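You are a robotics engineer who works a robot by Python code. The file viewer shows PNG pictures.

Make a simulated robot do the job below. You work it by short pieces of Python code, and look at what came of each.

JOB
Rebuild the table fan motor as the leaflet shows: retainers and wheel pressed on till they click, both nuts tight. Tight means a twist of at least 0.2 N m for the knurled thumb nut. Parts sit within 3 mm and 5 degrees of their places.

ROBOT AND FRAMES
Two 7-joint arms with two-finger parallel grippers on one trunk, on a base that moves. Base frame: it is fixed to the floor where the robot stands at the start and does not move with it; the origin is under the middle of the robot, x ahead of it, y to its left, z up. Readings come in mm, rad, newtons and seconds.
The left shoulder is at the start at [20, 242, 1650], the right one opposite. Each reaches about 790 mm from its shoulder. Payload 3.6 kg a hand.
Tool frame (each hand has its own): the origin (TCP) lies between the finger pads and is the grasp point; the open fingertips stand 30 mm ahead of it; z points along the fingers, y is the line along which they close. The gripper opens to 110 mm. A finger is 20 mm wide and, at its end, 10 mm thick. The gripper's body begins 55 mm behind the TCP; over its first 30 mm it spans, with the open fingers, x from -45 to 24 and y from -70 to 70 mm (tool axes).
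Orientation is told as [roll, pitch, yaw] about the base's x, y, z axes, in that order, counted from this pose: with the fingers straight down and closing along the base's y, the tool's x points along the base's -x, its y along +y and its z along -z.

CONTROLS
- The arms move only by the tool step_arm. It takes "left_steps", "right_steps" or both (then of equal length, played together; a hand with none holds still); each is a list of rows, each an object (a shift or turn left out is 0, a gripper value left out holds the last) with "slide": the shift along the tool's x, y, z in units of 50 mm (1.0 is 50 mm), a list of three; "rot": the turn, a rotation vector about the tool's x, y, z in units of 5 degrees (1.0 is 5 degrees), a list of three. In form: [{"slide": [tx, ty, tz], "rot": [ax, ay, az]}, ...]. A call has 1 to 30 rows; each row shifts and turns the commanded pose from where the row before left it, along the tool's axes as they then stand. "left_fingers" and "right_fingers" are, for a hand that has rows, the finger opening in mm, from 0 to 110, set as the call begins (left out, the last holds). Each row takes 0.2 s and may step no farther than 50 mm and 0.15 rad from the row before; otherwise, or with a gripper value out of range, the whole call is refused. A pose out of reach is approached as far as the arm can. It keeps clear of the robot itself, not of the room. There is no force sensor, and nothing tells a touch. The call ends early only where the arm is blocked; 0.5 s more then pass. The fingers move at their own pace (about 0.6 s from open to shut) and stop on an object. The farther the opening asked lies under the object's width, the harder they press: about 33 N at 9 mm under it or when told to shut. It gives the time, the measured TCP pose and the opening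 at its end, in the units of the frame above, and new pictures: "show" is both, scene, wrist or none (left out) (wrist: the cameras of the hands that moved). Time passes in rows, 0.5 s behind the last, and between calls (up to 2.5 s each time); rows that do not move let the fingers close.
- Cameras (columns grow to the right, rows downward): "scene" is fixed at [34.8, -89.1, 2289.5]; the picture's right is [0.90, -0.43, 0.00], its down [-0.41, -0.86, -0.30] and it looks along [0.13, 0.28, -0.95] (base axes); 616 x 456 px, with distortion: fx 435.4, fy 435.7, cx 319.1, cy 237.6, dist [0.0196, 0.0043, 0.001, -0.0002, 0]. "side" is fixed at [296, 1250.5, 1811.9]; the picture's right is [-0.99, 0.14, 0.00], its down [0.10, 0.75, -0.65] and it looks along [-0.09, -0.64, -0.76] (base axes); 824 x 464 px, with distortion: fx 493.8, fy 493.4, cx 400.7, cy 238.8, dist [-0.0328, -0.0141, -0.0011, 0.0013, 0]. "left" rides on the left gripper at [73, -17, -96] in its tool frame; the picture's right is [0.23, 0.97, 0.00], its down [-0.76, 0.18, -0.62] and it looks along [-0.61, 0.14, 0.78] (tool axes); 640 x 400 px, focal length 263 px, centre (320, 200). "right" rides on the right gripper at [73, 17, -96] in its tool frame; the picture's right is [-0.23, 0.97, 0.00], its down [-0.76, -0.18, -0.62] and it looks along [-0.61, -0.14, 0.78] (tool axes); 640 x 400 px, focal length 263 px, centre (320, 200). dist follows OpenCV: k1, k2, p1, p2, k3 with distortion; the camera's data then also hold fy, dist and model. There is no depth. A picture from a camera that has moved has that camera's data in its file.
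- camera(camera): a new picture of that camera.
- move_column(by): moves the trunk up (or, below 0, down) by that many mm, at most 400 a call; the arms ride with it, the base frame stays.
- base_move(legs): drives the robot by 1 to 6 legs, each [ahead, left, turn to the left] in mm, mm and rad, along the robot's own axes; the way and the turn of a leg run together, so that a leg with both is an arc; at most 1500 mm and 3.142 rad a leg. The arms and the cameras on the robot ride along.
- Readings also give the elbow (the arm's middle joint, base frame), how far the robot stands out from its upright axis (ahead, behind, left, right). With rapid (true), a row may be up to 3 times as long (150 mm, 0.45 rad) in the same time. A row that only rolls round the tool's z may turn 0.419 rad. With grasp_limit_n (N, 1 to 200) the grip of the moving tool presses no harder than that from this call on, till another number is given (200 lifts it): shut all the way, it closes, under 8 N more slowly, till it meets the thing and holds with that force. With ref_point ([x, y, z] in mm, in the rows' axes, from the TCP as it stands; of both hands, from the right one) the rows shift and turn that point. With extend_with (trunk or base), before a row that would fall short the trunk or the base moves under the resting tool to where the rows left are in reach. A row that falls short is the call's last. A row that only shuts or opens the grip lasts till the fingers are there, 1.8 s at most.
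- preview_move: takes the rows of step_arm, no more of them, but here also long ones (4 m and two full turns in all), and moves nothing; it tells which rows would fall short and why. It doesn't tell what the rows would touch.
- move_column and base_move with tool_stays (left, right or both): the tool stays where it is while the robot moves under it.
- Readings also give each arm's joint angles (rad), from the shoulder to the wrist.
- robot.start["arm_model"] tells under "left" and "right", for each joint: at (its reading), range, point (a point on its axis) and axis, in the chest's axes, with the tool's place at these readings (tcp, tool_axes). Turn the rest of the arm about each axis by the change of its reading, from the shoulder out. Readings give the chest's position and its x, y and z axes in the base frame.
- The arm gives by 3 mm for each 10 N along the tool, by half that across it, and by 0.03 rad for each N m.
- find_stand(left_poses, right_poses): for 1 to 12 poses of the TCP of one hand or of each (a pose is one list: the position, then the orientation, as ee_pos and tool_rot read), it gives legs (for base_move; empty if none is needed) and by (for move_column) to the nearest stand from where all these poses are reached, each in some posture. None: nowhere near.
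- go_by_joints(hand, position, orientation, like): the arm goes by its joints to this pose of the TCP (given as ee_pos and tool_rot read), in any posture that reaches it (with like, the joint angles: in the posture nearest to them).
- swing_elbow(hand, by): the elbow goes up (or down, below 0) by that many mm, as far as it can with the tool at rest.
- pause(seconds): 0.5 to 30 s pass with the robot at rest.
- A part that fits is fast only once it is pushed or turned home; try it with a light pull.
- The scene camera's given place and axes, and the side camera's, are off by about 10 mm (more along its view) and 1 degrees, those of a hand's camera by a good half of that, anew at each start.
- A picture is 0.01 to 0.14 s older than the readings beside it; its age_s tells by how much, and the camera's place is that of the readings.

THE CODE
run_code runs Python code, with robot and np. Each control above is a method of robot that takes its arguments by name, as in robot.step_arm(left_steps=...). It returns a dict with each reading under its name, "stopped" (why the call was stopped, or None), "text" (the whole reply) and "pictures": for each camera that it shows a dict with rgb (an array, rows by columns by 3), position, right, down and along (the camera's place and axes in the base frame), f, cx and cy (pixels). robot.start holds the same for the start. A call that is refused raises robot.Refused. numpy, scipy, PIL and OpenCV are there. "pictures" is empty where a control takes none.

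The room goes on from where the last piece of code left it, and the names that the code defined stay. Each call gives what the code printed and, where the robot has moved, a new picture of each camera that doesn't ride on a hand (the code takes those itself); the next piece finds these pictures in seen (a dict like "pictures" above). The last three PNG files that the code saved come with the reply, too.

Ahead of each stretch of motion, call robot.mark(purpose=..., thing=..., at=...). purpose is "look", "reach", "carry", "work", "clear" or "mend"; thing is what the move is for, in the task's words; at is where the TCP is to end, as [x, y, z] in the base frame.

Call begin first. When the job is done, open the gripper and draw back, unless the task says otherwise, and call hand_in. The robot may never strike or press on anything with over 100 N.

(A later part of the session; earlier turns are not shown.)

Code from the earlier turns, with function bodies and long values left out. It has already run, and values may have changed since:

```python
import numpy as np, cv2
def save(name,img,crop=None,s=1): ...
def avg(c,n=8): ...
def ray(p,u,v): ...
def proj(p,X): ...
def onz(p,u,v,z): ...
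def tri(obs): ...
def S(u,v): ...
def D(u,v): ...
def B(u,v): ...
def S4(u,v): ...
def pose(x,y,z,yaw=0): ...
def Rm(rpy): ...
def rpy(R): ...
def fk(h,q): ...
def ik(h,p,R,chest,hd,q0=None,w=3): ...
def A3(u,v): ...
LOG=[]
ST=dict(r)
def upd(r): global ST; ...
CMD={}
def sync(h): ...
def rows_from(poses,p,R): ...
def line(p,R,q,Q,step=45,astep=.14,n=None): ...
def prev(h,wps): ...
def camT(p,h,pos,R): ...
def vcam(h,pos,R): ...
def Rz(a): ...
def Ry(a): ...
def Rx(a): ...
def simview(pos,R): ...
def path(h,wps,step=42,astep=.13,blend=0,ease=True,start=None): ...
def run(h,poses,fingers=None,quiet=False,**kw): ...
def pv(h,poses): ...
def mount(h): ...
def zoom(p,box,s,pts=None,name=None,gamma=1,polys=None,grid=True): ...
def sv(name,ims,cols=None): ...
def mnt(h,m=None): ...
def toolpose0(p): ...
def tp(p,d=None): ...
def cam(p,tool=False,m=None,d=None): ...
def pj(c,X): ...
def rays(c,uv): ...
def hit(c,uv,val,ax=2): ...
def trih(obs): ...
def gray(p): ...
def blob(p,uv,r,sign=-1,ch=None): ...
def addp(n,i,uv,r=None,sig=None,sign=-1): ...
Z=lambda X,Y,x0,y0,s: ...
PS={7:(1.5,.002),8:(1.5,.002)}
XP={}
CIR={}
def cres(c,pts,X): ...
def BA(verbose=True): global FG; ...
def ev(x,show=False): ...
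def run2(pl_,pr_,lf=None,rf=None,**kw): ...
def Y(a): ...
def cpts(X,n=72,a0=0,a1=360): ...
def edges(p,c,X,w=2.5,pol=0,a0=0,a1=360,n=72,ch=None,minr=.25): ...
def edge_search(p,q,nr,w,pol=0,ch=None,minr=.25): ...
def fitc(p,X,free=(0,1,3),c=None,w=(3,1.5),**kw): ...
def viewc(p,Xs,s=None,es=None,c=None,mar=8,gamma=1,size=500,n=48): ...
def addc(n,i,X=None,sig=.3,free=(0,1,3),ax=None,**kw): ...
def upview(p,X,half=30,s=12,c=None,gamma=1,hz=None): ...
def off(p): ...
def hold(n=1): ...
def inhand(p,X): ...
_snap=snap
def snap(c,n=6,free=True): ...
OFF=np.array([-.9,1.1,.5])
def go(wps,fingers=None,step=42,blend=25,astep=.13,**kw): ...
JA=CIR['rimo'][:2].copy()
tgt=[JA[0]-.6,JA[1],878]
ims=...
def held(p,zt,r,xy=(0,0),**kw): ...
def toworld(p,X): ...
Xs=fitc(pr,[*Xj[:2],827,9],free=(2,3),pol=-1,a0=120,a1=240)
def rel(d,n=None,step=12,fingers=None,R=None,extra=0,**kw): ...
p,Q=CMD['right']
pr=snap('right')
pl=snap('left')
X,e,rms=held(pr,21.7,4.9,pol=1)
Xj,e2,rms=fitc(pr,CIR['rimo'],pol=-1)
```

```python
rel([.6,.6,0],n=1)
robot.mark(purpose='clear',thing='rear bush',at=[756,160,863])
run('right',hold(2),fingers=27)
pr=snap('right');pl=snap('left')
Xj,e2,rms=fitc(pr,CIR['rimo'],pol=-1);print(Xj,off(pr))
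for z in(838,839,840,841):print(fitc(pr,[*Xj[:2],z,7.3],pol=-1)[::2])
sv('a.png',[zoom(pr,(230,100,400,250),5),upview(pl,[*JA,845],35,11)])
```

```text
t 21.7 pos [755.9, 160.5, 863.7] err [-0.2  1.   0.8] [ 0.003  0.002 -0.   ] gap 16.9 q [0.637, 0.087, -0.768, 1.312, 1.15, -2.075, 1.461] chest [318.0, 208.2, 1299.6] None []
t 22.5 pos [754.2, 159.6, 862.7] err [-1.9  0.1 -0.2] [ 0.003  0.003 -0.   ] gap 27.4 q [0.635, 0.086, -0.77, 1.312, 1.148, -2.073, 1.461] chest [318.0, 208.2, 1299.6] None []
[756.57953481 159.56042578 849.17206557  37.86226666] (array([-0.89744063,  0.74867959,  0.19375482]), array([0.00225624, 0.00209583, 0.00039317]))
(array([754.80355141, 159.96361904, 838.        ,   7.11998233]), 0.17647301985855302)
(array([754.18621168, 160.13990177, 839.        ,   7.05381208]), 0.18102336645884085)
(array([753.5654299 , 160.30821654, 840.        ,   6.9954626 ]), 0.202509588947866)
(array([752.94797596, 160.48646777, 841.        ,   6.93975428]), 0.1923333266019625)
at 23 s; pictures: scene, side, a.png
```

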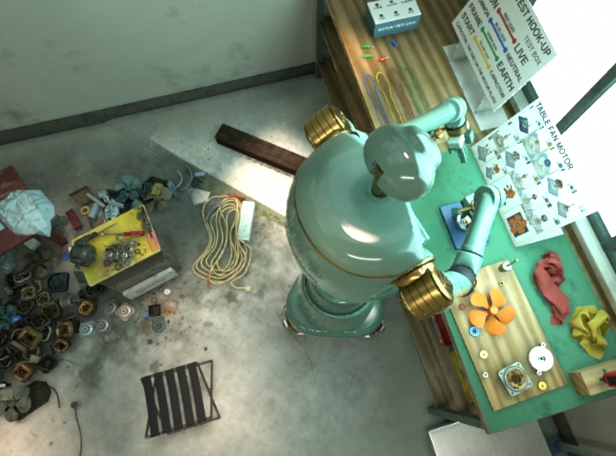

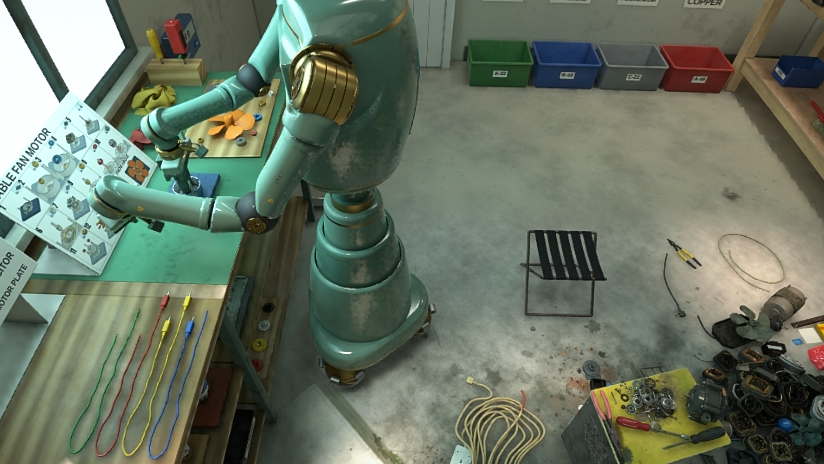

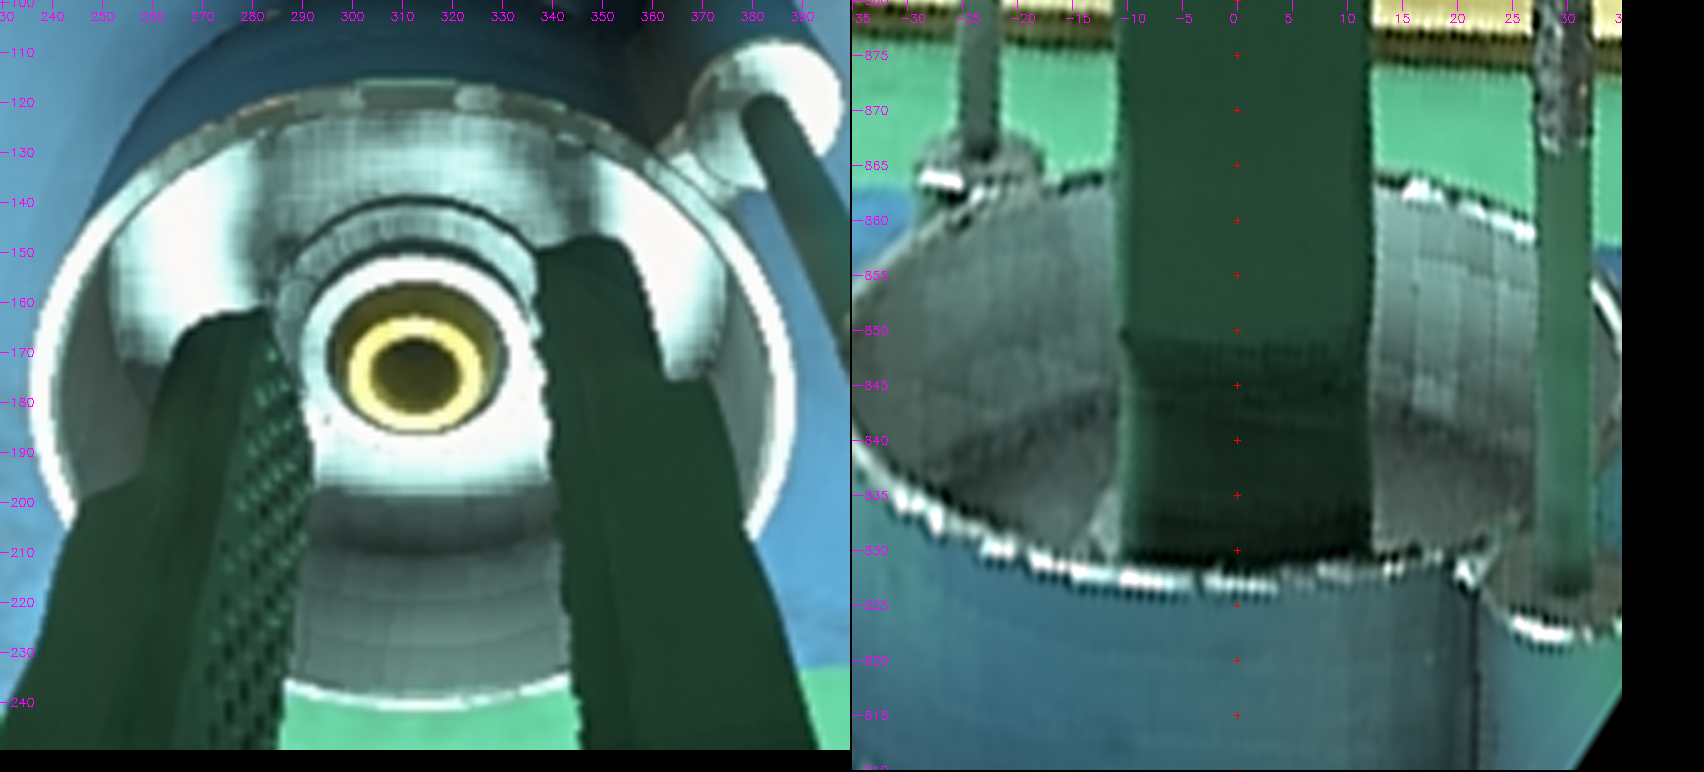

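```python
for i in(16,18):
    Xj=fitc(LOG[i],CIR['rimo'],pol=-1)[0];addc('rimo',i,Xj,pol=-1,w=(1.5,1));PS[i]=(.7,.001)
addc('boss',18,[*Xj[:2],832.5,12.6],pol=-1,a0=100,a1=260,free=(2,3),ax='J')
for i in(9,10,1): addc('boss',i,free=(2,3),pol=-1,w=(1.5,1))
BA('c')
for i in(14,16,18): print(i,(tp(LOG[i])[0]-LOG[i]['cmd'][0]).round(2))
print('bush top',fitc(pr,[*CIR['rimo'][:2],836,7.2],free=(2,3),pol=-1)[0])
c=cam(LOG[13],tool=True)
print(hit(c,[(326.5,151),(340,149),(346,153),(352,177),(360,178),(372,228)],10,ax=0).round(1))
print(hit(cam(LOG[10],tool=True),[(381,174),(409,253)],10,ax=0).round(1))
def topview(p,X,half=60,s=6,c=None,gamma=1,polys=None,hy=None):
    """ortho view on plane z=X[2]; picture up = +x, left = +y"""
    c=c or cam(p);X=np.array(X,float);hy=hy or half;a=np.arange(hy,-hy,-1/s);b=np.arange(half,-half,-1/s);A,Bm=np.meshgrid(a,b);W=np.stack([X[0]+Bm,X[1]+A,A*0+X[2]],-1)
    uv=pj(c,W.reshape(-1,3)).reshape(*A.shape,2).astype(np.float32);im=cv2.remap(p['f32'],uv[...,0],uv[...,1],cv2.INTER_CUBIC)
    im=np.ascontiguousarray((255*np.clip(im/255,0,1)**gamma).astype(np.uint8));st=5 if s>=10 else 10 if s>=4 else 20
    for x in range(int(np.ceil((X[0]-half)/st))*st,int(X[0]+half)+1,st):
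        y=int(round((X[0]+half-x)*s));cv2.line(im,(0,y),(10,y),(255,0,255),1);cv2.putText(im,str(x),(12,y+4),0,.4,(255,0,255),1)
    for yy in range(int(np.ceil((X[1]-hy)/st))*st,int(X[1]+hy)+1,st):
        x=int(round((X[1]+hy-yy)*s));cv2.line(im,(x,0),(x,10),(255,0,255),1);cv2.putText(im,str(yy),(x-14,22),0,.4,(255,0,255),1)
    for pl_ in polys or []:
        for q in pl_: cv2.circle(im,(int(round((X[1]+hy-q[1])*s*16)),int(round((X[0]+half-q[0])*s*16))),14,(255,0,0),-1,cv2.LINE_AA,4)
    return im
s1=avg('scene');d1=avg('side')
sv('a.png',[zoom(s1,(440,270,540,360),8),topview(LOG[1],[690,-180,835],130,3)])
```

```text
rimo 16 [757.14 160.71 849.17  37.71] 50 0.27
rimo 18 [756.58 159.55 849.17  37.87] 49 0.23
boss 18 [756.58 159.56 831.77  12.75] 72 0.16
boss 9 [756.58 159.56 832.3   13.34] 33 0.27
boss 10 [756.58 159.56 832.1   12.7 ] 27 0.3
boss 1 [756.58 159.56 832.38  13.07] 61 0.21
cost 131.7 n 1700
L [-9.2242  1.1161  7.8958  0.0028  0.0068  0.0034] [0.2899 0.2498 0.6773 0.0018 0.0015 0.0011]
R [0.8807 3.1685 2.8932 0.0051 0.0028 0.0012] [0.2943 0.2095 0.6851 0.0016 0.0011 0.001 ]
FG [29.41  9.64  1.05] [[0.3, -0.1], [-0.6, 0.2], [-0.2, 0.1], [-0.2, 0.1], [0.4, -0.1], [0.1, -0.3]] [[0.6, 0.2], [-0.1, 0.4], [0.1, 0.3], [-0.0, -0.6], [-0.4, -0.4], [0.1, 0.1]]
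0 [-0.4 -0.5 -0.3] [-0.1  0.6 -0.6] | 1 [ 0.3 -0.2  0.2] [ 0.4 -0.3 -1.1] | 2 [ 0.4  0.1 -0.3] [0.6 0.1 0.5] | 6 [-0.2  0.3  0.1] [ 0.3 -0.  -0. ] | 7 [0.5 0.1 1.1] [ 0.1 -0.9  0. ] | 8 [0.7 0.5 0.9] [ 0.2 -0.8  1.2] | 9 [0.6 0.9 0.2] [-0.4 -0.2  0.4] | 10 [-0.3 -0.1 -0.2] [-0.6  0.4  0.5] | 11 [ 0.2  0.1 -0. ] [0. 0. 0.] | 14 [-0.  -0.9 -0.1] [-0.   0.1 -0.1] | 15 [-0.2 -0.   0.3] [-0.3  0.3 -0.2] | 16 [-1.  -0.7  0.1] [-0.   0.1 -0. ] | 18 [-0.1  0.3 -0.3] [-0.1  0.1  0. ] | 
rimo [756.21 159.94 849.25  37.76] [0.3 0.3 0.6 0.1] [(0, 0.28), (1, 0.31), (2, 0.23), (9, 0.27), (10, 0.32), (14, 0.3), (15, 0.27), (16, 0.27), (18, 0.24)]
rimi [756.17 159.98 849.23  35.48] [0.3 0.3 0.6 0.1] [(0, 0.2), (1, 0.43), (2, 0.23), (9, 0.46), (10, 0.21), (14, 0.38)]
bAi [700.98 -41.75 823.57   4.88] [0.4 0.3 0.8 0. ] [(10, 0.17), (6, 0.38), (11, 0.21)]
bAo [700.97 -41.76 823.42   7.32] [0.4 0.3 0.9 0.1] [(10, 0.14), (11, 0.16)]
capo [627.77 -57.3  826.84  15.59] [0.4 0.3 0.8 0.1] [(1, 0.21), (6, 0.19), (8, 0.22), (10, 0.18)]
capi [627.8  -57.3  826.88   4.96] [0.4 0.3 0.8 0.1] [(6, 0.34), (10, 0.19)]
boss [756.23 159.95 832.48  12.9 ] [0.3 0.3 0.6 0.1] [(18, 0.22), (9, 0.28), (10, 0.33), (1, 0.17)]
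14 [0.75 1.12 0.16]
16 [-0.25  0.4  -0.  ]
18 [-1.01  1.04 -0.09]
bush top [756.2139045  159.93722415 835.37680328   7.26692217]
[[ 10.    9.4  29.6]
 [ 10.   16.5  28.7]
 [ 10.   19.1  23.3]
 [ 10.   19.9   1.5]
 [ 10.   23.2  -0.4]
 [ 10.   23.4 -30.4]]
[[ 10.   32.   -0.4]
 [ 10.   32.2 -42.8]]
at 23 s; pictures: a.png
```

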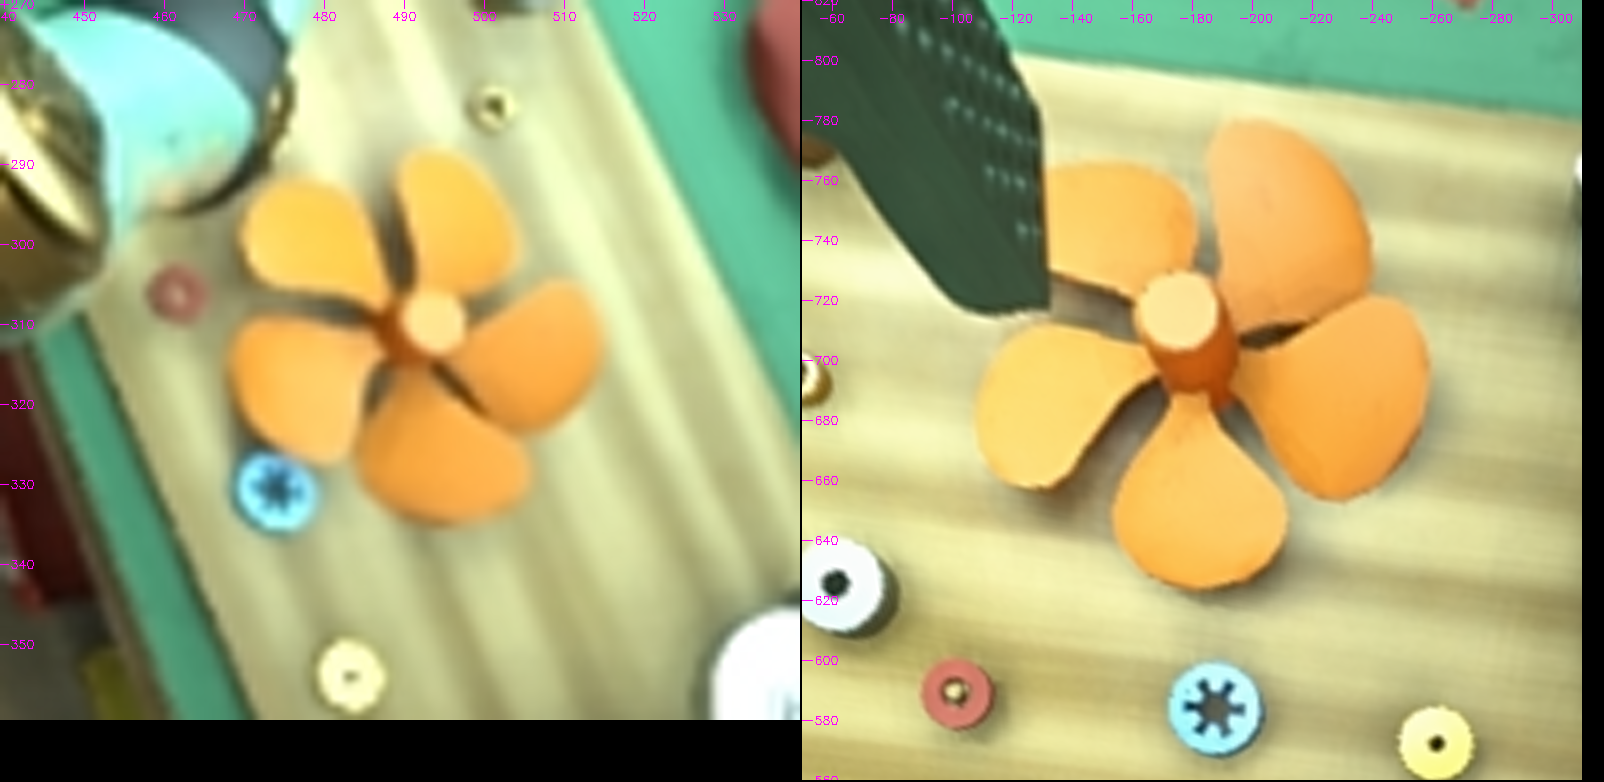

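```python
OFF=np.array([-.7,1.,.2])
for i in(1,6): addc('blueo',i,[*XP['blue'],15.6],pol=-1,ch=[-.6,0,1],ax='blue')
print(CIR['blueo'])
tgt=[585.5,-185.2,890]
robot.mark(purpose='reach',thing='blue retainer',at=tgt)
p=CMD['right'][0]+OFF
ps=path('right',[(np.array(q,float)-OFF,R) for q,R in [((p[0],p[1],925),Y(0)),((*tgt[:2],925),Y(.33)),(tgt,Y(.33))]],blend=32)
print(pv('right',ps),len(ps))
run('right',ps,fingers=42)
pr=snap('right');pl=snap('left');print(pr['id'],off(pr))
sv('a.png',[zoom(pr,(130,0,520,260),3),topview(pr,[595,-185,823],45,9)]);sv('b.png',[upview(pl,[*JA,845],35,11)])
```

```text
blueo 1 [ 586.41 -185.07  822.25   15.69] 72 0.12
blueo 6 [ 586.35 -185.15  822.25   15.62] 72 0.17
[ 586.4149019  -185.07167433  822.24778453   15.69023015]
every row is in reach 13
t 25.7 pos [583.3, -185.0, 890.5] err [-2.9  1.2  0.7] [0.0035 0.0022 0.001 ] gap 42.0 q [-0.332, 0.817, 0.101, 2.077, 1.428, -1.951, 0.651] chest [317.9, 208.0, 1299.4] None []
20 (array([-1.75260818,  1.06728227,  0.14675127]), array([0.00265561, 0.0019333 , 0.00173575]))
at 26 s; pictures: scene, side, b.png
```

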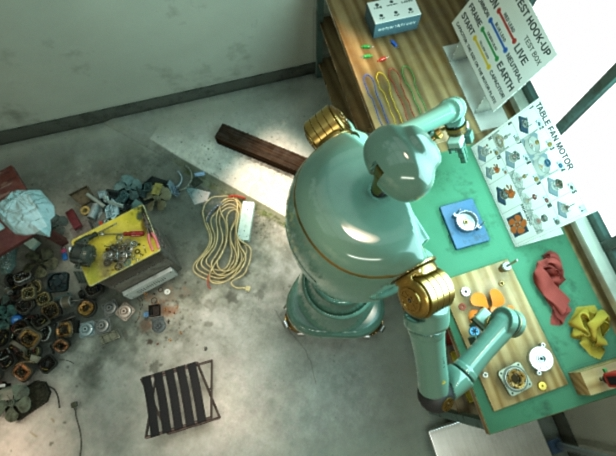

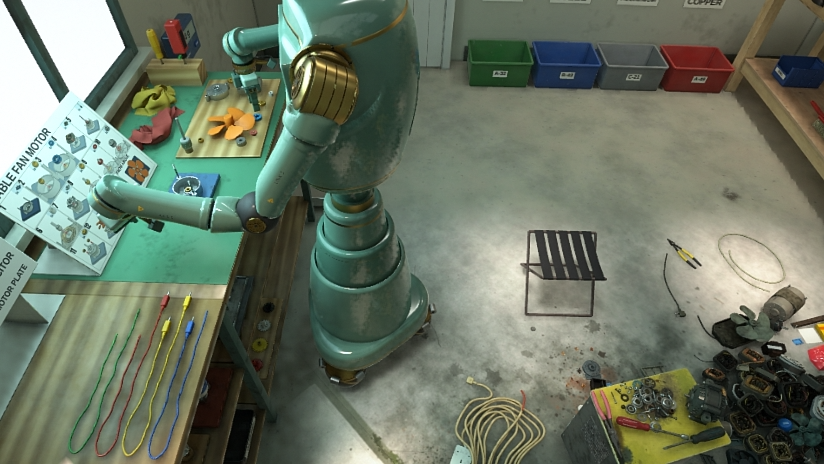

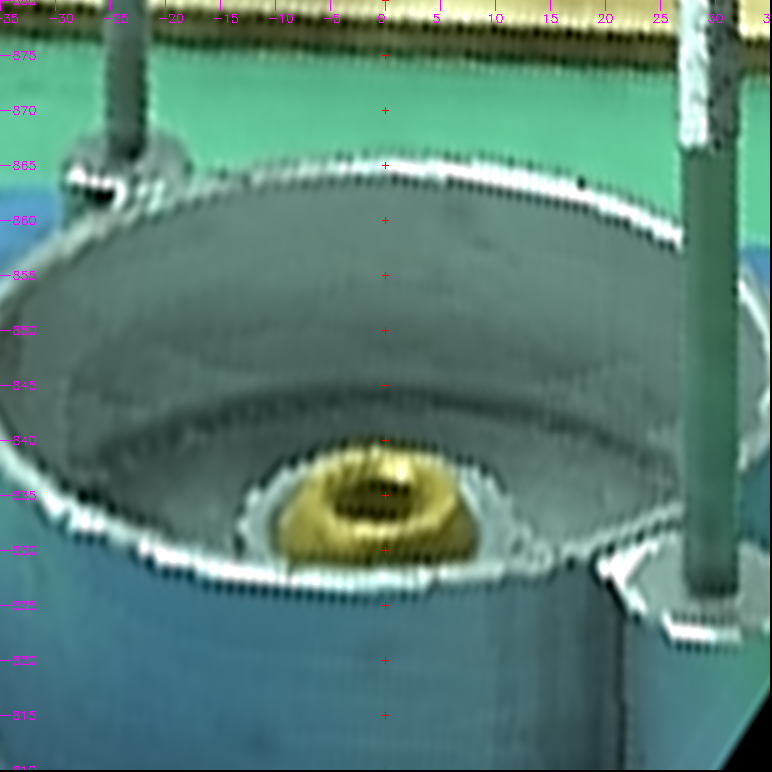

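View /workdir/runs/start0/a.png

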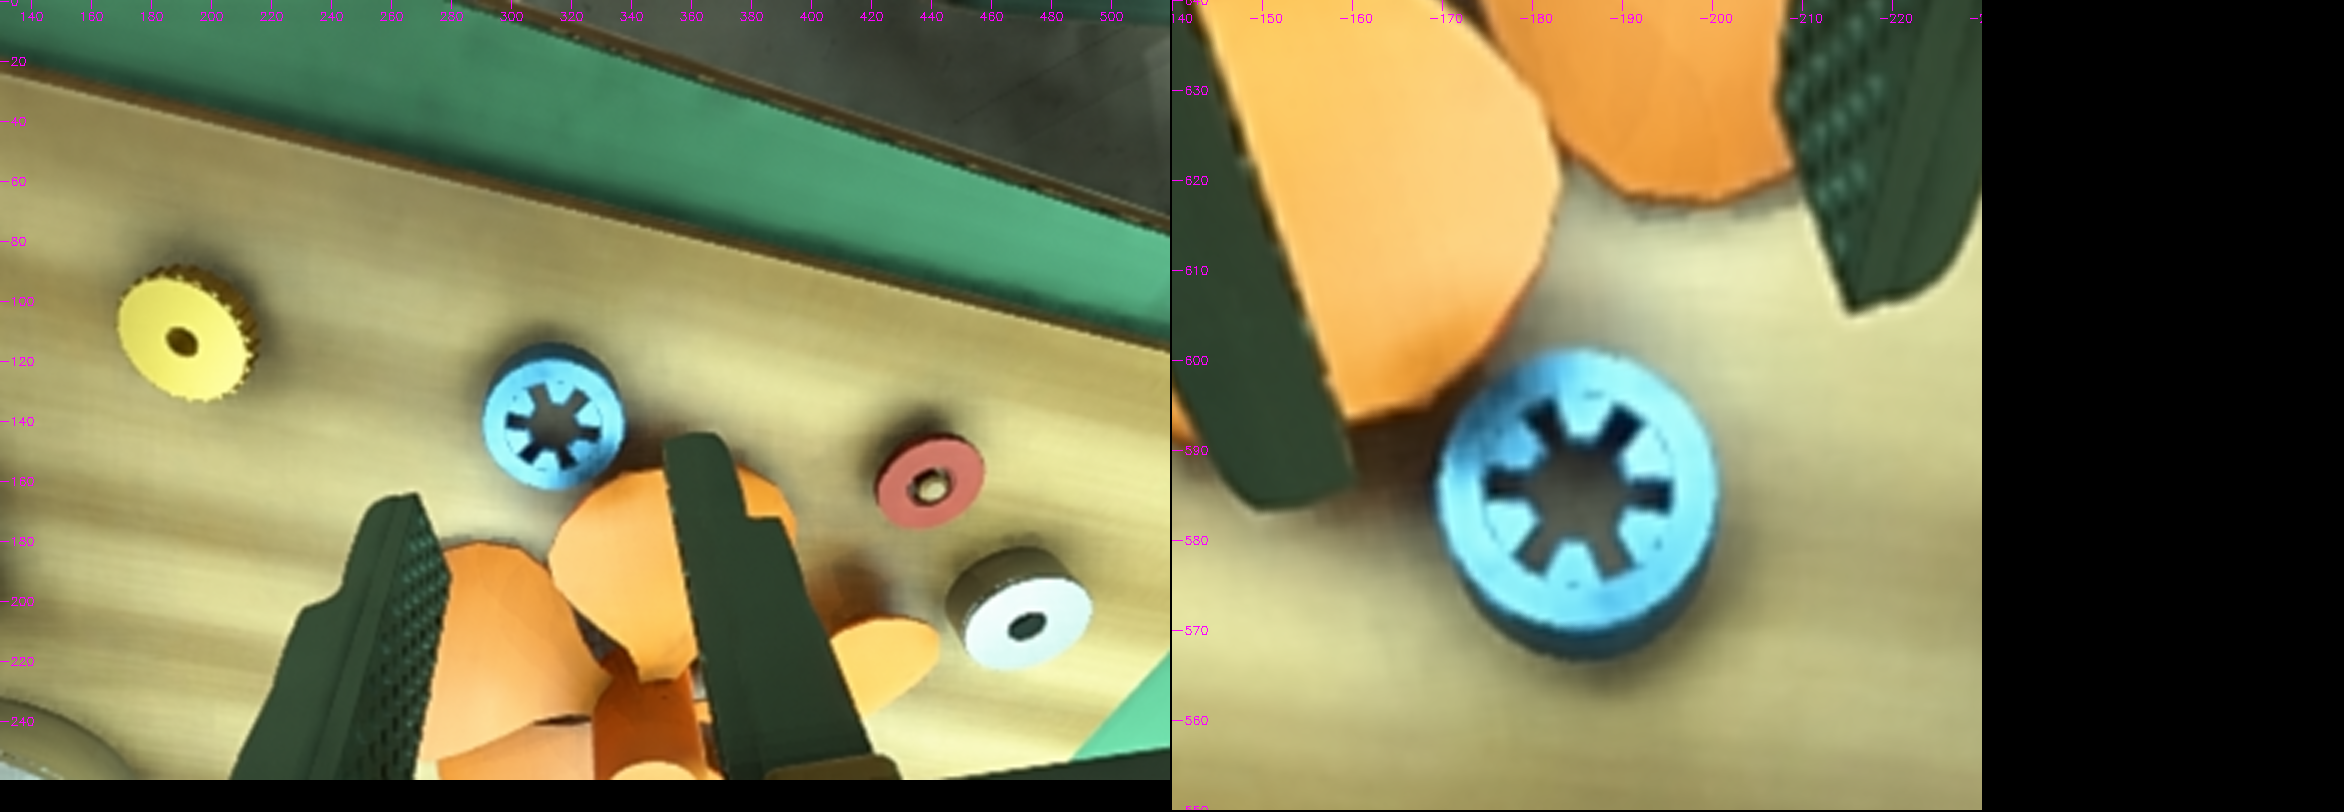

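```python
ims=[addc('blueo',20,pol=-1,ch=[-.4,0,1])]
for i in(1,6,20,8): ims.append(addc('redo',i,[*XP['red'],11.5],pol=-1,ch=[1,-1,0],ax='red'))
ims.append(addc('capo',20,pol=-1,ch=[0,0,1]));ims.append(addc('capi',20,pol=1))
for i in(6,20): ims.append(addc('n1i',i,[*XP['nut1'],2.7],pol=1,ax='n1'))
addp('nut1',20,pj(cam(pr),XP['nut1'])[0],r=7)
PS[20]=(.7,.001)
BA('c');sv('a.png',ims,5);print(off(pr))
Xb=CIR['blueo'];print('blue bottom',fitc(pr,[*Xb[:2],812,Xb[3]],free=(2,),pol=1,a0=140,a1=250)[0])
Xc=CIR['capo'];print('cap bottom',fitc(pr,[*Xc[:2],811,Xc[3]],free=(2,),pol=1,a0=190,a1=290)[0])
print('step',fitc(LOG[18],[*CIR['rimo'][:2],827,16],free=(2,3),pol=-1,a0=110,a1=250)[::2])
sv('b.png',[zoom(pr,(400,120,510,235),7,gamma=.8),zoom(pr,(270,100,400,200),7)])
```

```text
blueo 20 [ 585.97 -185.01  822.25   15.49] 72 0.17
redo 1 [591.32 -96.63 822.73  11.93] 72 0.13
redo 6 [591.46 -96.35 822.73  12.08] 72 0.24
redo 20 [591.43 -96.42 822.73  12.01] 69 0.17
redo 8 [592.48 -95.88 822.73  11.96] 57 0.27
capo 20 [627.04 -57.69 826.84  15.54] 65 0.17
capi 20 [627.11 -57.72 826.88   4.66] 72 0.15
n1i 6 [ 573.57 -261.36  825.85    2.67] 72 0.07
n1i 20 [ 573.14 -261.09  825.85    2.99] 72 0.09
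cost 154.8 n 2469
L [-9.2261  1.1187  7.8814  0.0029  0.0068  0.0034] [0.288  0.2443 0.6758 0.0017 0.0015 0.0011]
R [0.9007 3.1968 2.8859 0.005  0.0026 0.0012] [0.2864 0.2073 0.6796 0.0015 0.0011 0.001 ]
FG [29.41  9.64  1.05] [[0.3, -0.1], [-0.6, 0.2], [-0.2, 0.1], [-0.2, 0.1], [0.4, -0.1], [0.1, -0.3]] [[0.6, 0.2], [-0.1, 0.4], [0.1, 0.3], [-0.0, -0.6], [-0.4, -0.4], [0.1, 0.1]]
0 [-0.4 -0.5 -0.3] [-0.1  0.6 -0.6] | 1 [ 0.2 -0.3  0.2] [ 0.5 -0.3 -1. ] | 2 [ 0.4  0.1 -0.4] [0.6 0.1 0.5] | 6 [-0.2  0.4  0.1] [ 0.1  0.1 -0.1] | 7 [0.5 0.1 1.1] [ 0.1 -0.9  0. ] | 8 [0.7 0.6 0.9] [ 0.1 -0.6  1.2] | 9 [0.6 0.9 0.2] [-0.4 -0.2  0.4] | 10 [-0.3 -0.  -0.2] [-0.5  0.4  0.4] | 11 [ 0.2  0.2 -0.1] [0. 0. 0.] | 14 [-0.  -0.9 -0.2] [-0.   0.1 -0.1] | 15 [-0.2 -0.   0.3] [-0.3  0.3 -0.2] | 16 [-1.  -0.7  0.1] [-0.   0.1 -0. ] | 18 [-0.1  0.3 -0.3] [-0.1  0.1  0. ] | 20 [ 0.2 -0.2  0.5] [ 0.2 -0.1  0.1] | 
rimo [756.21 159.91 849.22  37.76] [0.3 0.3 0.6 0.1] [(0, 0.28), (1, 0.31), (2, 0.23), (9, 0.27), (10, 0.32), (14, 0.3), (15, 0.27), (16, 0.27), (18, 0.24)]
rimi [756.16 159.95 849.2   35.48] [0.3 0.3 0.6 0.1] [(0, 0.2), (1, 0.43), (2, 0.23), (9, 0.46), (10, 0.21), (14, 0.38)]
bAi [701.02 -41.72 823.44   4.88] [0.4 0.3 0.8 0. ] [(10, 0.17), (6, 0.38), (11, 0.21)]
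bAo [701.01 -41.74 823.29   7.33] [0.4 0.3 0.8 0.1] [(10, 0.14), (11, 0.16)]
capo [627.79 -57.27 826.68  15.59] [0.3 0.3 0.8 0.1] [(1, 0.21), (6, 0.19), (8, 0.22), (10, 0.19), (20, 0.18)]
capi [627.83 -57.27 826.72   4.9 ] [0.3 0.3 0.8 0. ] [(6, 0.29), (10, 0.28), (20, 0.28)]
boss [756.22 159.92 832.45  12.9 ] [0.3 0.3 0.6 0.1] [(18, 0.22), (9, 0.28), (10, 0.33), (1, 0.17)]
blueo [ 586.38 -185.15  822.23   15.58] [0.4 0.3 1.  0.1] [(1, 0.15), (6, 0.18), (20, 0.18)]
redo [590.99 -97.33 824.39  11.94] [0.4 0.4 0.9 0.1] [(1, 0.15), (6, 0.25), (20, 0.18), (8, 0.27)]
n1i [ 573.46 -261.38  826.06    2.9 ] [0.5 0.4 1.1 0.1] [(6, 0.26), (20, 0.19)]
(array([-1.55609217,  0.8937708 ,  0.61797856]), array([0.00282919, 0.00178682, 0.00187054]))
blue bottom [ 586.38346132 -185.14939412  812.14672033   15.58210811]
cap bottom [627.79094116 -57.27454482 812.86004362  15.58903257]
step (array([756.20748694, 159.9117219 , 827.36615511,  16.16350554]), 0.16304019708546613)
at 26 s; pictures: a.png, b.png
```

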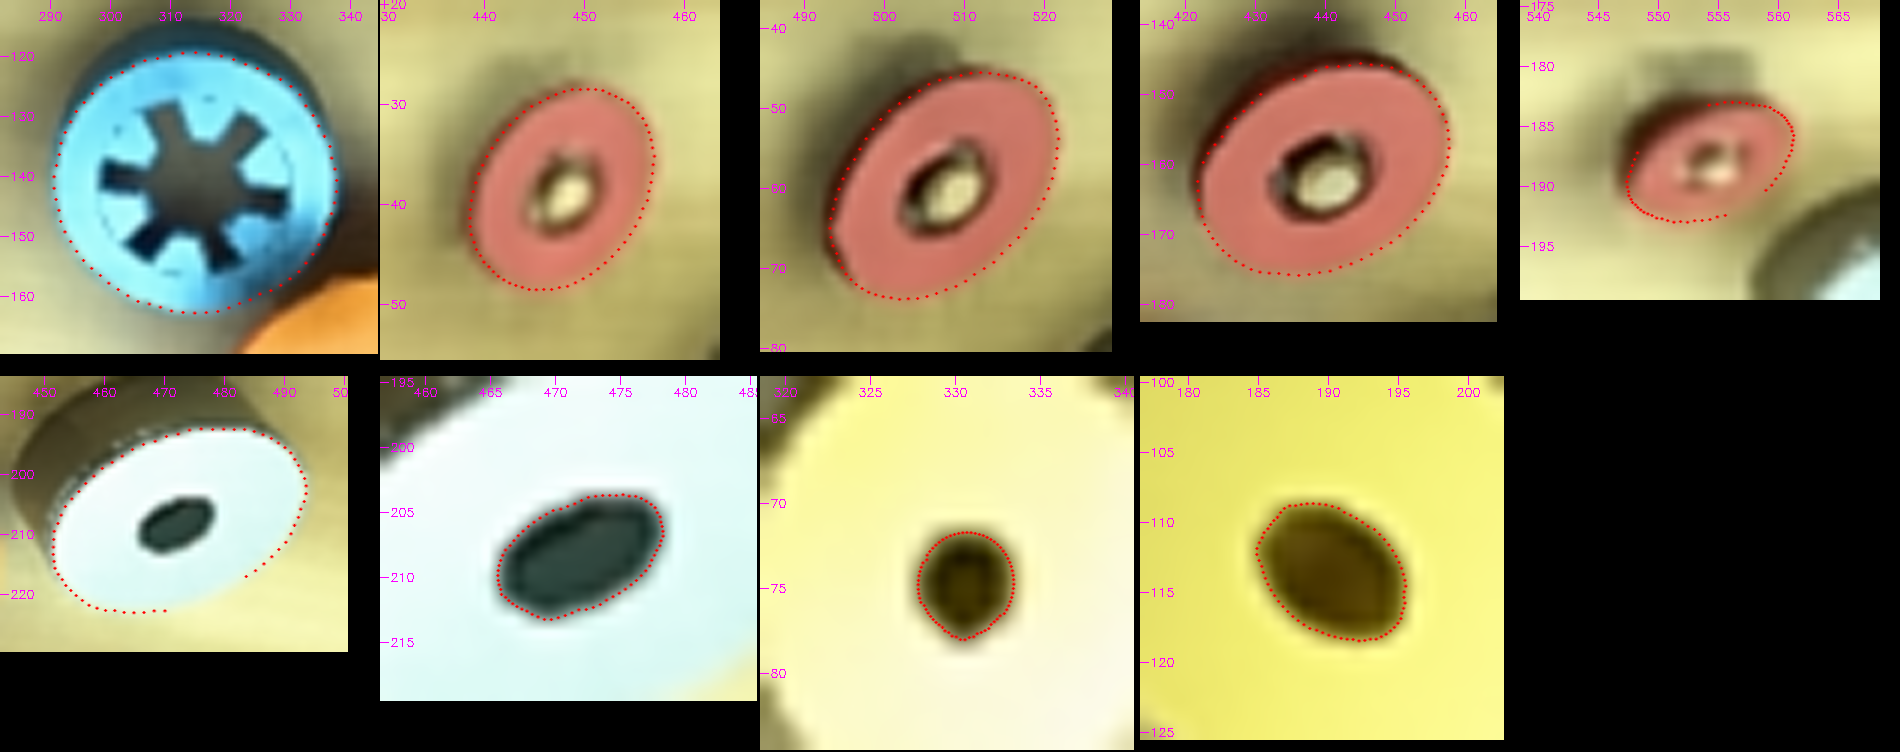

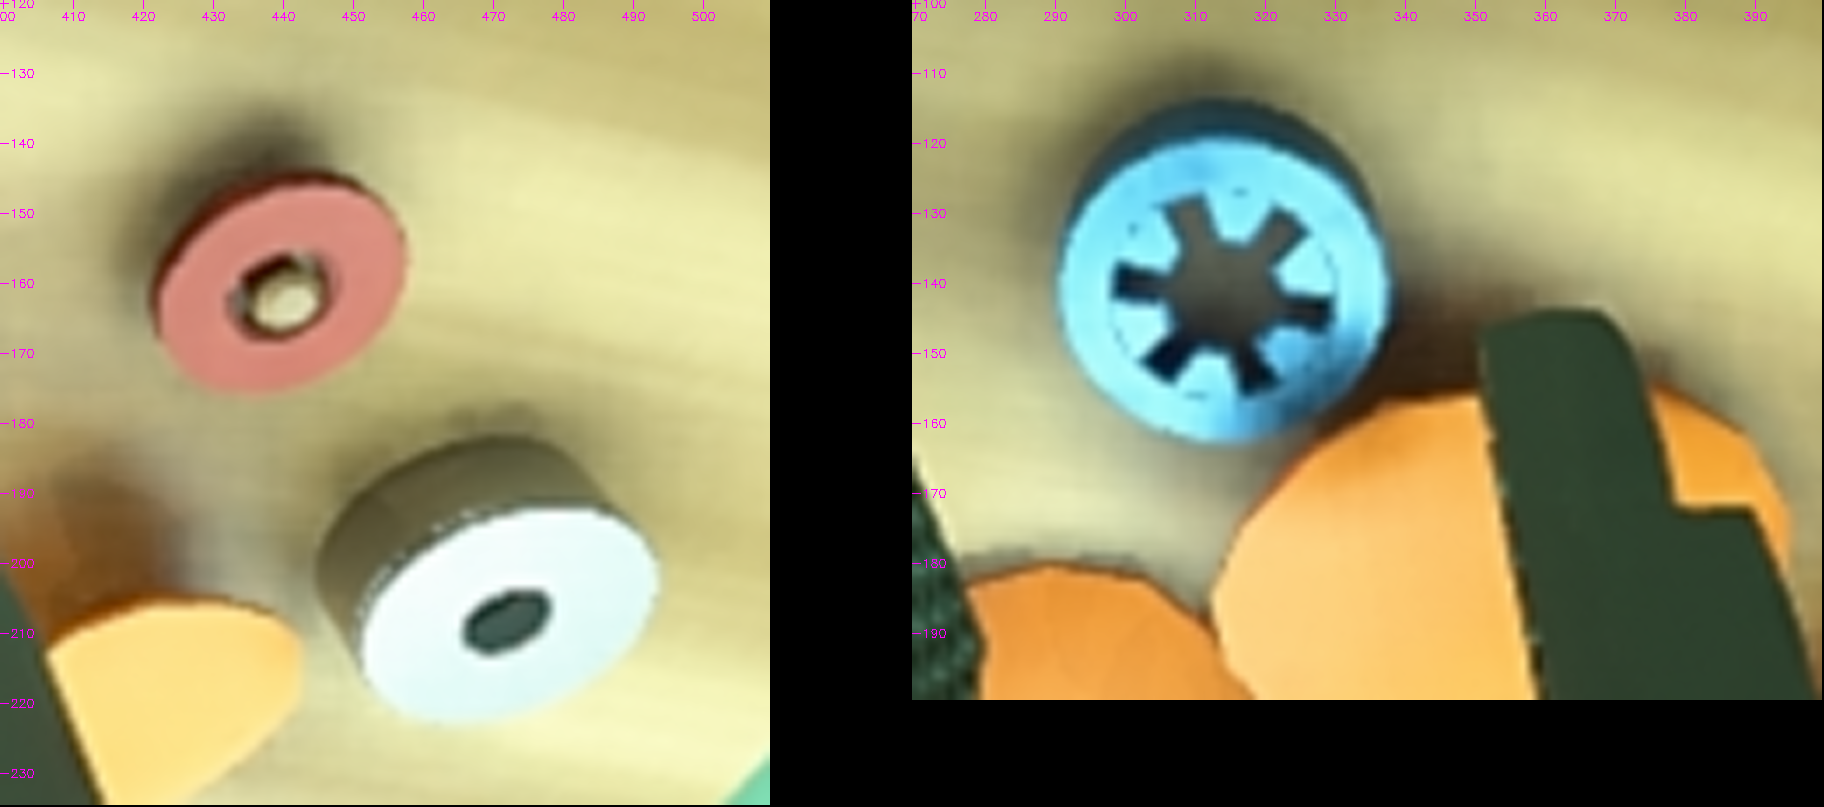

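```python
OFF=np.array([-1.5,.9,.4])
g=[586.1,-185.25,844.4]
robot.mark(purpose='reach',thing='blue retainer',at=g)
go([((g[0],g[1],872),Y(.47)),(g,Y(.47))],fingers=38.5,step=20,blend=10)
pr=snap('right');print(pr['id'])
X,e,rms=fitc(pr,CIR['blueo'],pol=-1,ch=[-.4,0,1]);print(X,rms,inhand(pr,X),off(pr))
sv('a.png',[zoom(pr,(220,100,420,250),5,polys=[e])])
```

```text
t 27.0 pos [587.1, -185.1, 844.5] err [-0.5  1.1  0.5] [ 0.0053  0.005  -0.001 ] gap 38.2 q [-0.293, 0.737, 0.035, 1.944, 1.281, -1.841, 0.386] chest [318.2, 208.7, 1300.9] None []
22
[ 586.78474651 -185.09966454  822.23301984   15.36217492] 0.19221426958638957 [ 0.68642106  0.38970664 22.15250002] (array([0.09023071, 0.91068932, 0.38063595]), array([ 0.00459355,  0.00528833, -0.00155721]))
at 27 s; pictures: scene, side, a.png
```

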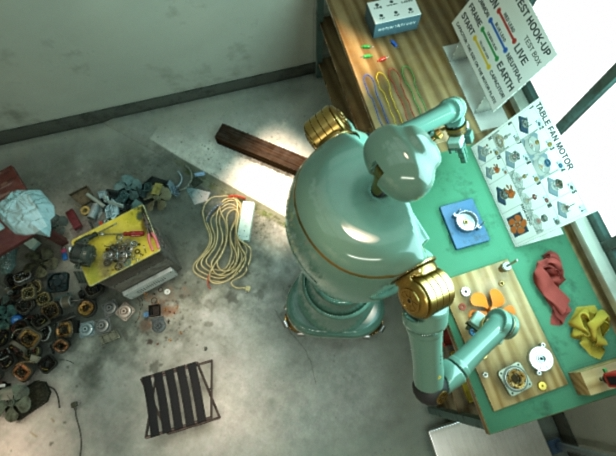

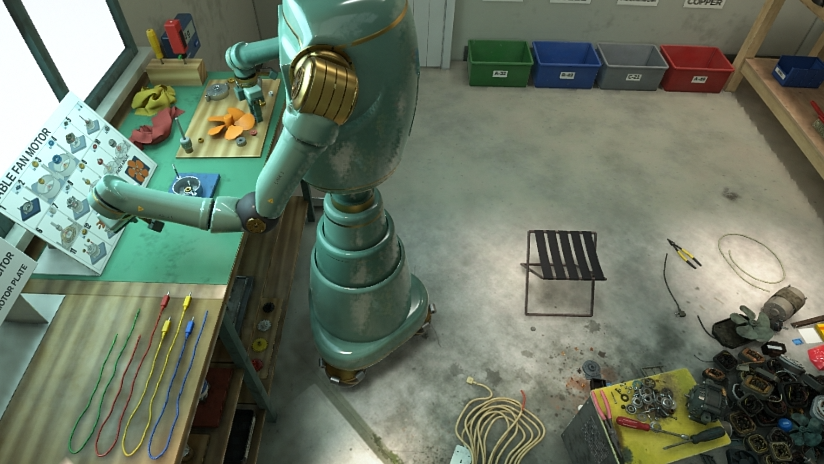

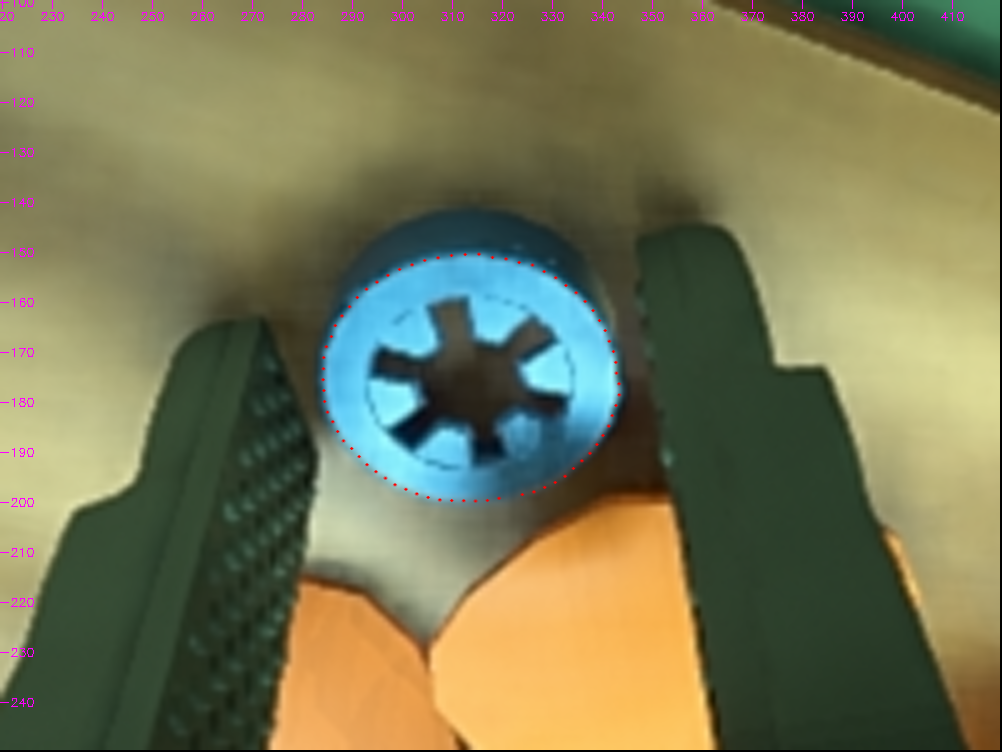

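```python
run('right',hold(1),fingers=0,grasp_limit_n=200)
pr=snap('right');Xh,e,rms=held(pr,22.2,15.4,pol=-1,ch=[-.4,0,1]);print(Xh,rms)
assert ST['right_finger_gap']>26
JA=CIR['rimo'][:2].copy();p=CMD['right'][0]+OFF;OFF=np.array([-.3,.9,.1])
tgt=[JA[0]-Xh[0],JA[1]-Xh[1],876]
robot.mark(purpose='carry',thing='blue retainer',at=tgt)
go([((p[0]-5,p[1]-2,862),Y(.47)),((p[0]-5,p[1]-2,918),Y(.47)),((*tgt[:2],918),Y(0)),(tgt,Y(0))],step=40,blend=24)
pr=snap('right');pl=snap('left');print(pr['id'],off(pr))
def rimfit(p):
    X=CIR['rimo'];c=cam(p)
    X1,e,rms=fitc(p,X,free=(0,1),pol=-1,w=(4,2,1.2));return X1[:2]-X[:2],e
Xh,e,rms=held(pr,22.2,15.4,pol=-1,ch=[-.4,0,1]);dj,e2=rimfit(pr);W=toworld(pr,Xh);print(Xh,rms,W,'rim shift',dj,'need',JA+dj-W[:2])
sv('a.png',[zoom(pr,(220,80,410,250),5,polys=[e,e2]),upview(pl,[*JA,845],35,11)])
```

```text
t 27.5 pos [587.2, -185.1, 845.0] err [-0.4  1.1  1. ] [ 0.0053  0.005  -0.001 ] gap 30.7 q [-0.293, 0.737, 0.035, 1.946, 1.285, -1.843, 0.387] chest [318.1, 208.6, 1300.9] None []
[ -0.05354825  -0.17966589 -22.2         15.4711439 ] 0.18656753147001814
t 30.8 pos [756.1, 161.2, 875.5] err [-0.5  2.  -0.4] [-0.001  0.002 -0.002] gap 30.3 q [0.654, 0.096, -0.775, 1.344, 1.204, -2.133, 1.513] chest [318.2, 208.9, 1301.2] None []
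24 (array([0.0084687 , 1.28908119, 0.3601892 ]), array([-0.00124887,  0.0017225 , -0.00165108]))
[  0.09294861  -0.25009338 -22.2         15.42910681] 0.19563801463686778 [756.62377712 160.20252918 854.06039213] rim shift [0.20143348 0.16830205] need [-0.2148567  -0.12250524]
at 31 s; pictures: scene, side, a.png
```

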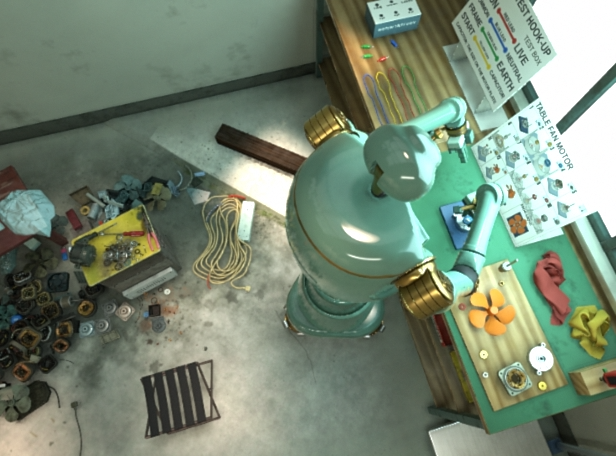

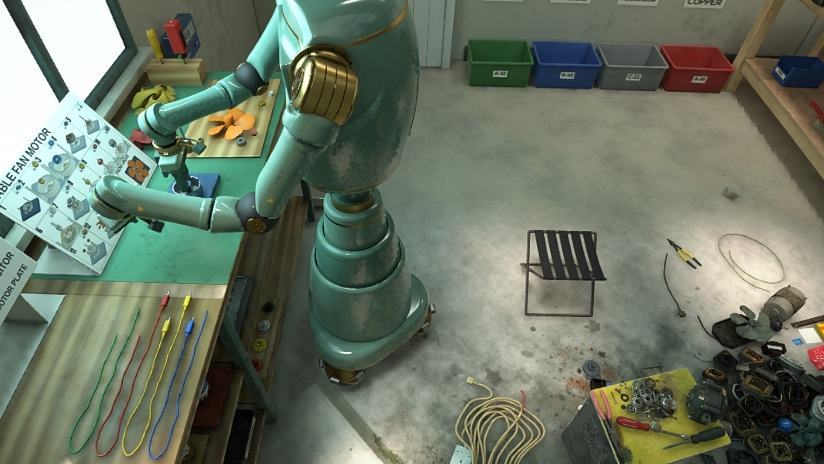

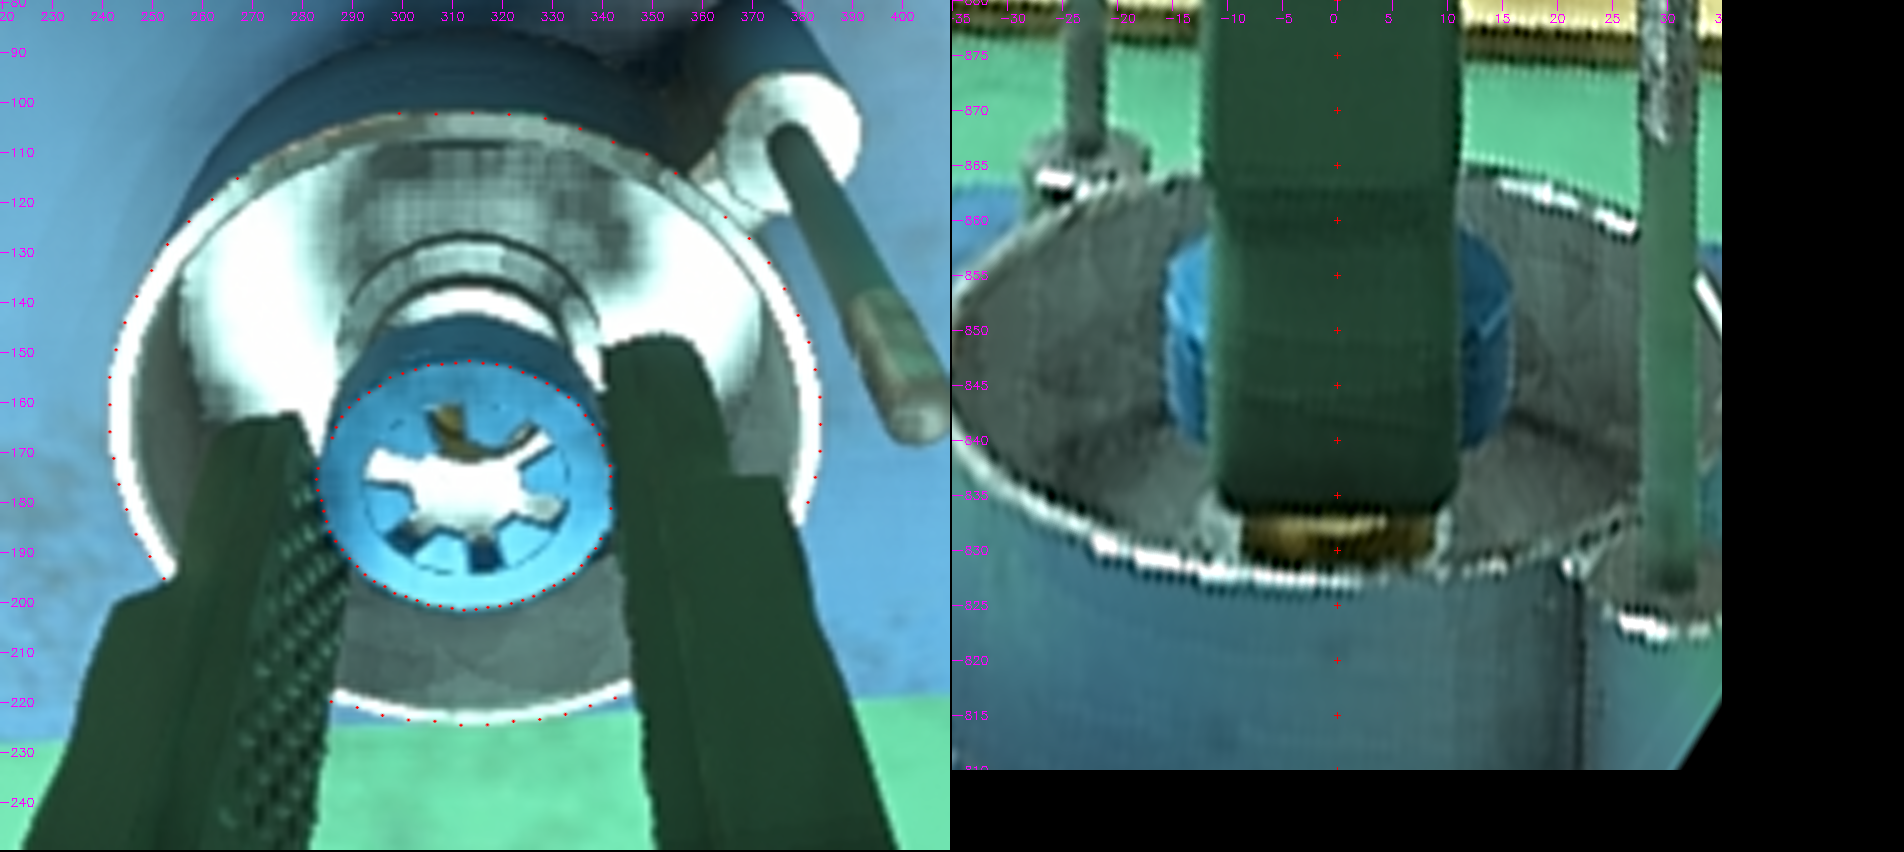

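```python
rel([0.1,0.1,-9.5],n=2)
pr=snap('right');pl=snap('left');print(pr['id'],off(pr))
Xh,e,rms=held(pr,22.2,15.4,pol=-1,ch=[-.4,0,1]);dj,e2=rimfit(pr);W=toworld(pr,Xh);print(Xh,rms,W,'rim shift',dj,'need',JA+dj-W[:2])
sv('a.png',[zoom(pr,(220,80,410,250),5,polys=[e,e2]),upview(pl,[*JA,845],35,11)])
```

```text
t 31.5 pos [755.6, 159.8, 866.4] err [-1.1  0.5  0. ] [-0.001  0.003 -0.002] gap 30.3 q [0.651, 0.093, -0.784, 1.316, 1.175, -2.087, 1.482] chest [318.2, 208.9, 1301.2] None []
26 (array([-0.58640331,  1.00294113,  0.06300235]), array([-0.00209618,  0.00307368, -0.00240199]))
[  0.14215404  -0.2658934  -22.2         15.47989969] 0.22781633737923795 [756.14785558 159.98164179 844.26327776] rim shift [-0.58949798  0.37470283] need [-0.52986661  0.30478294]
at 32 s; pictures: scene, side, a.png
```

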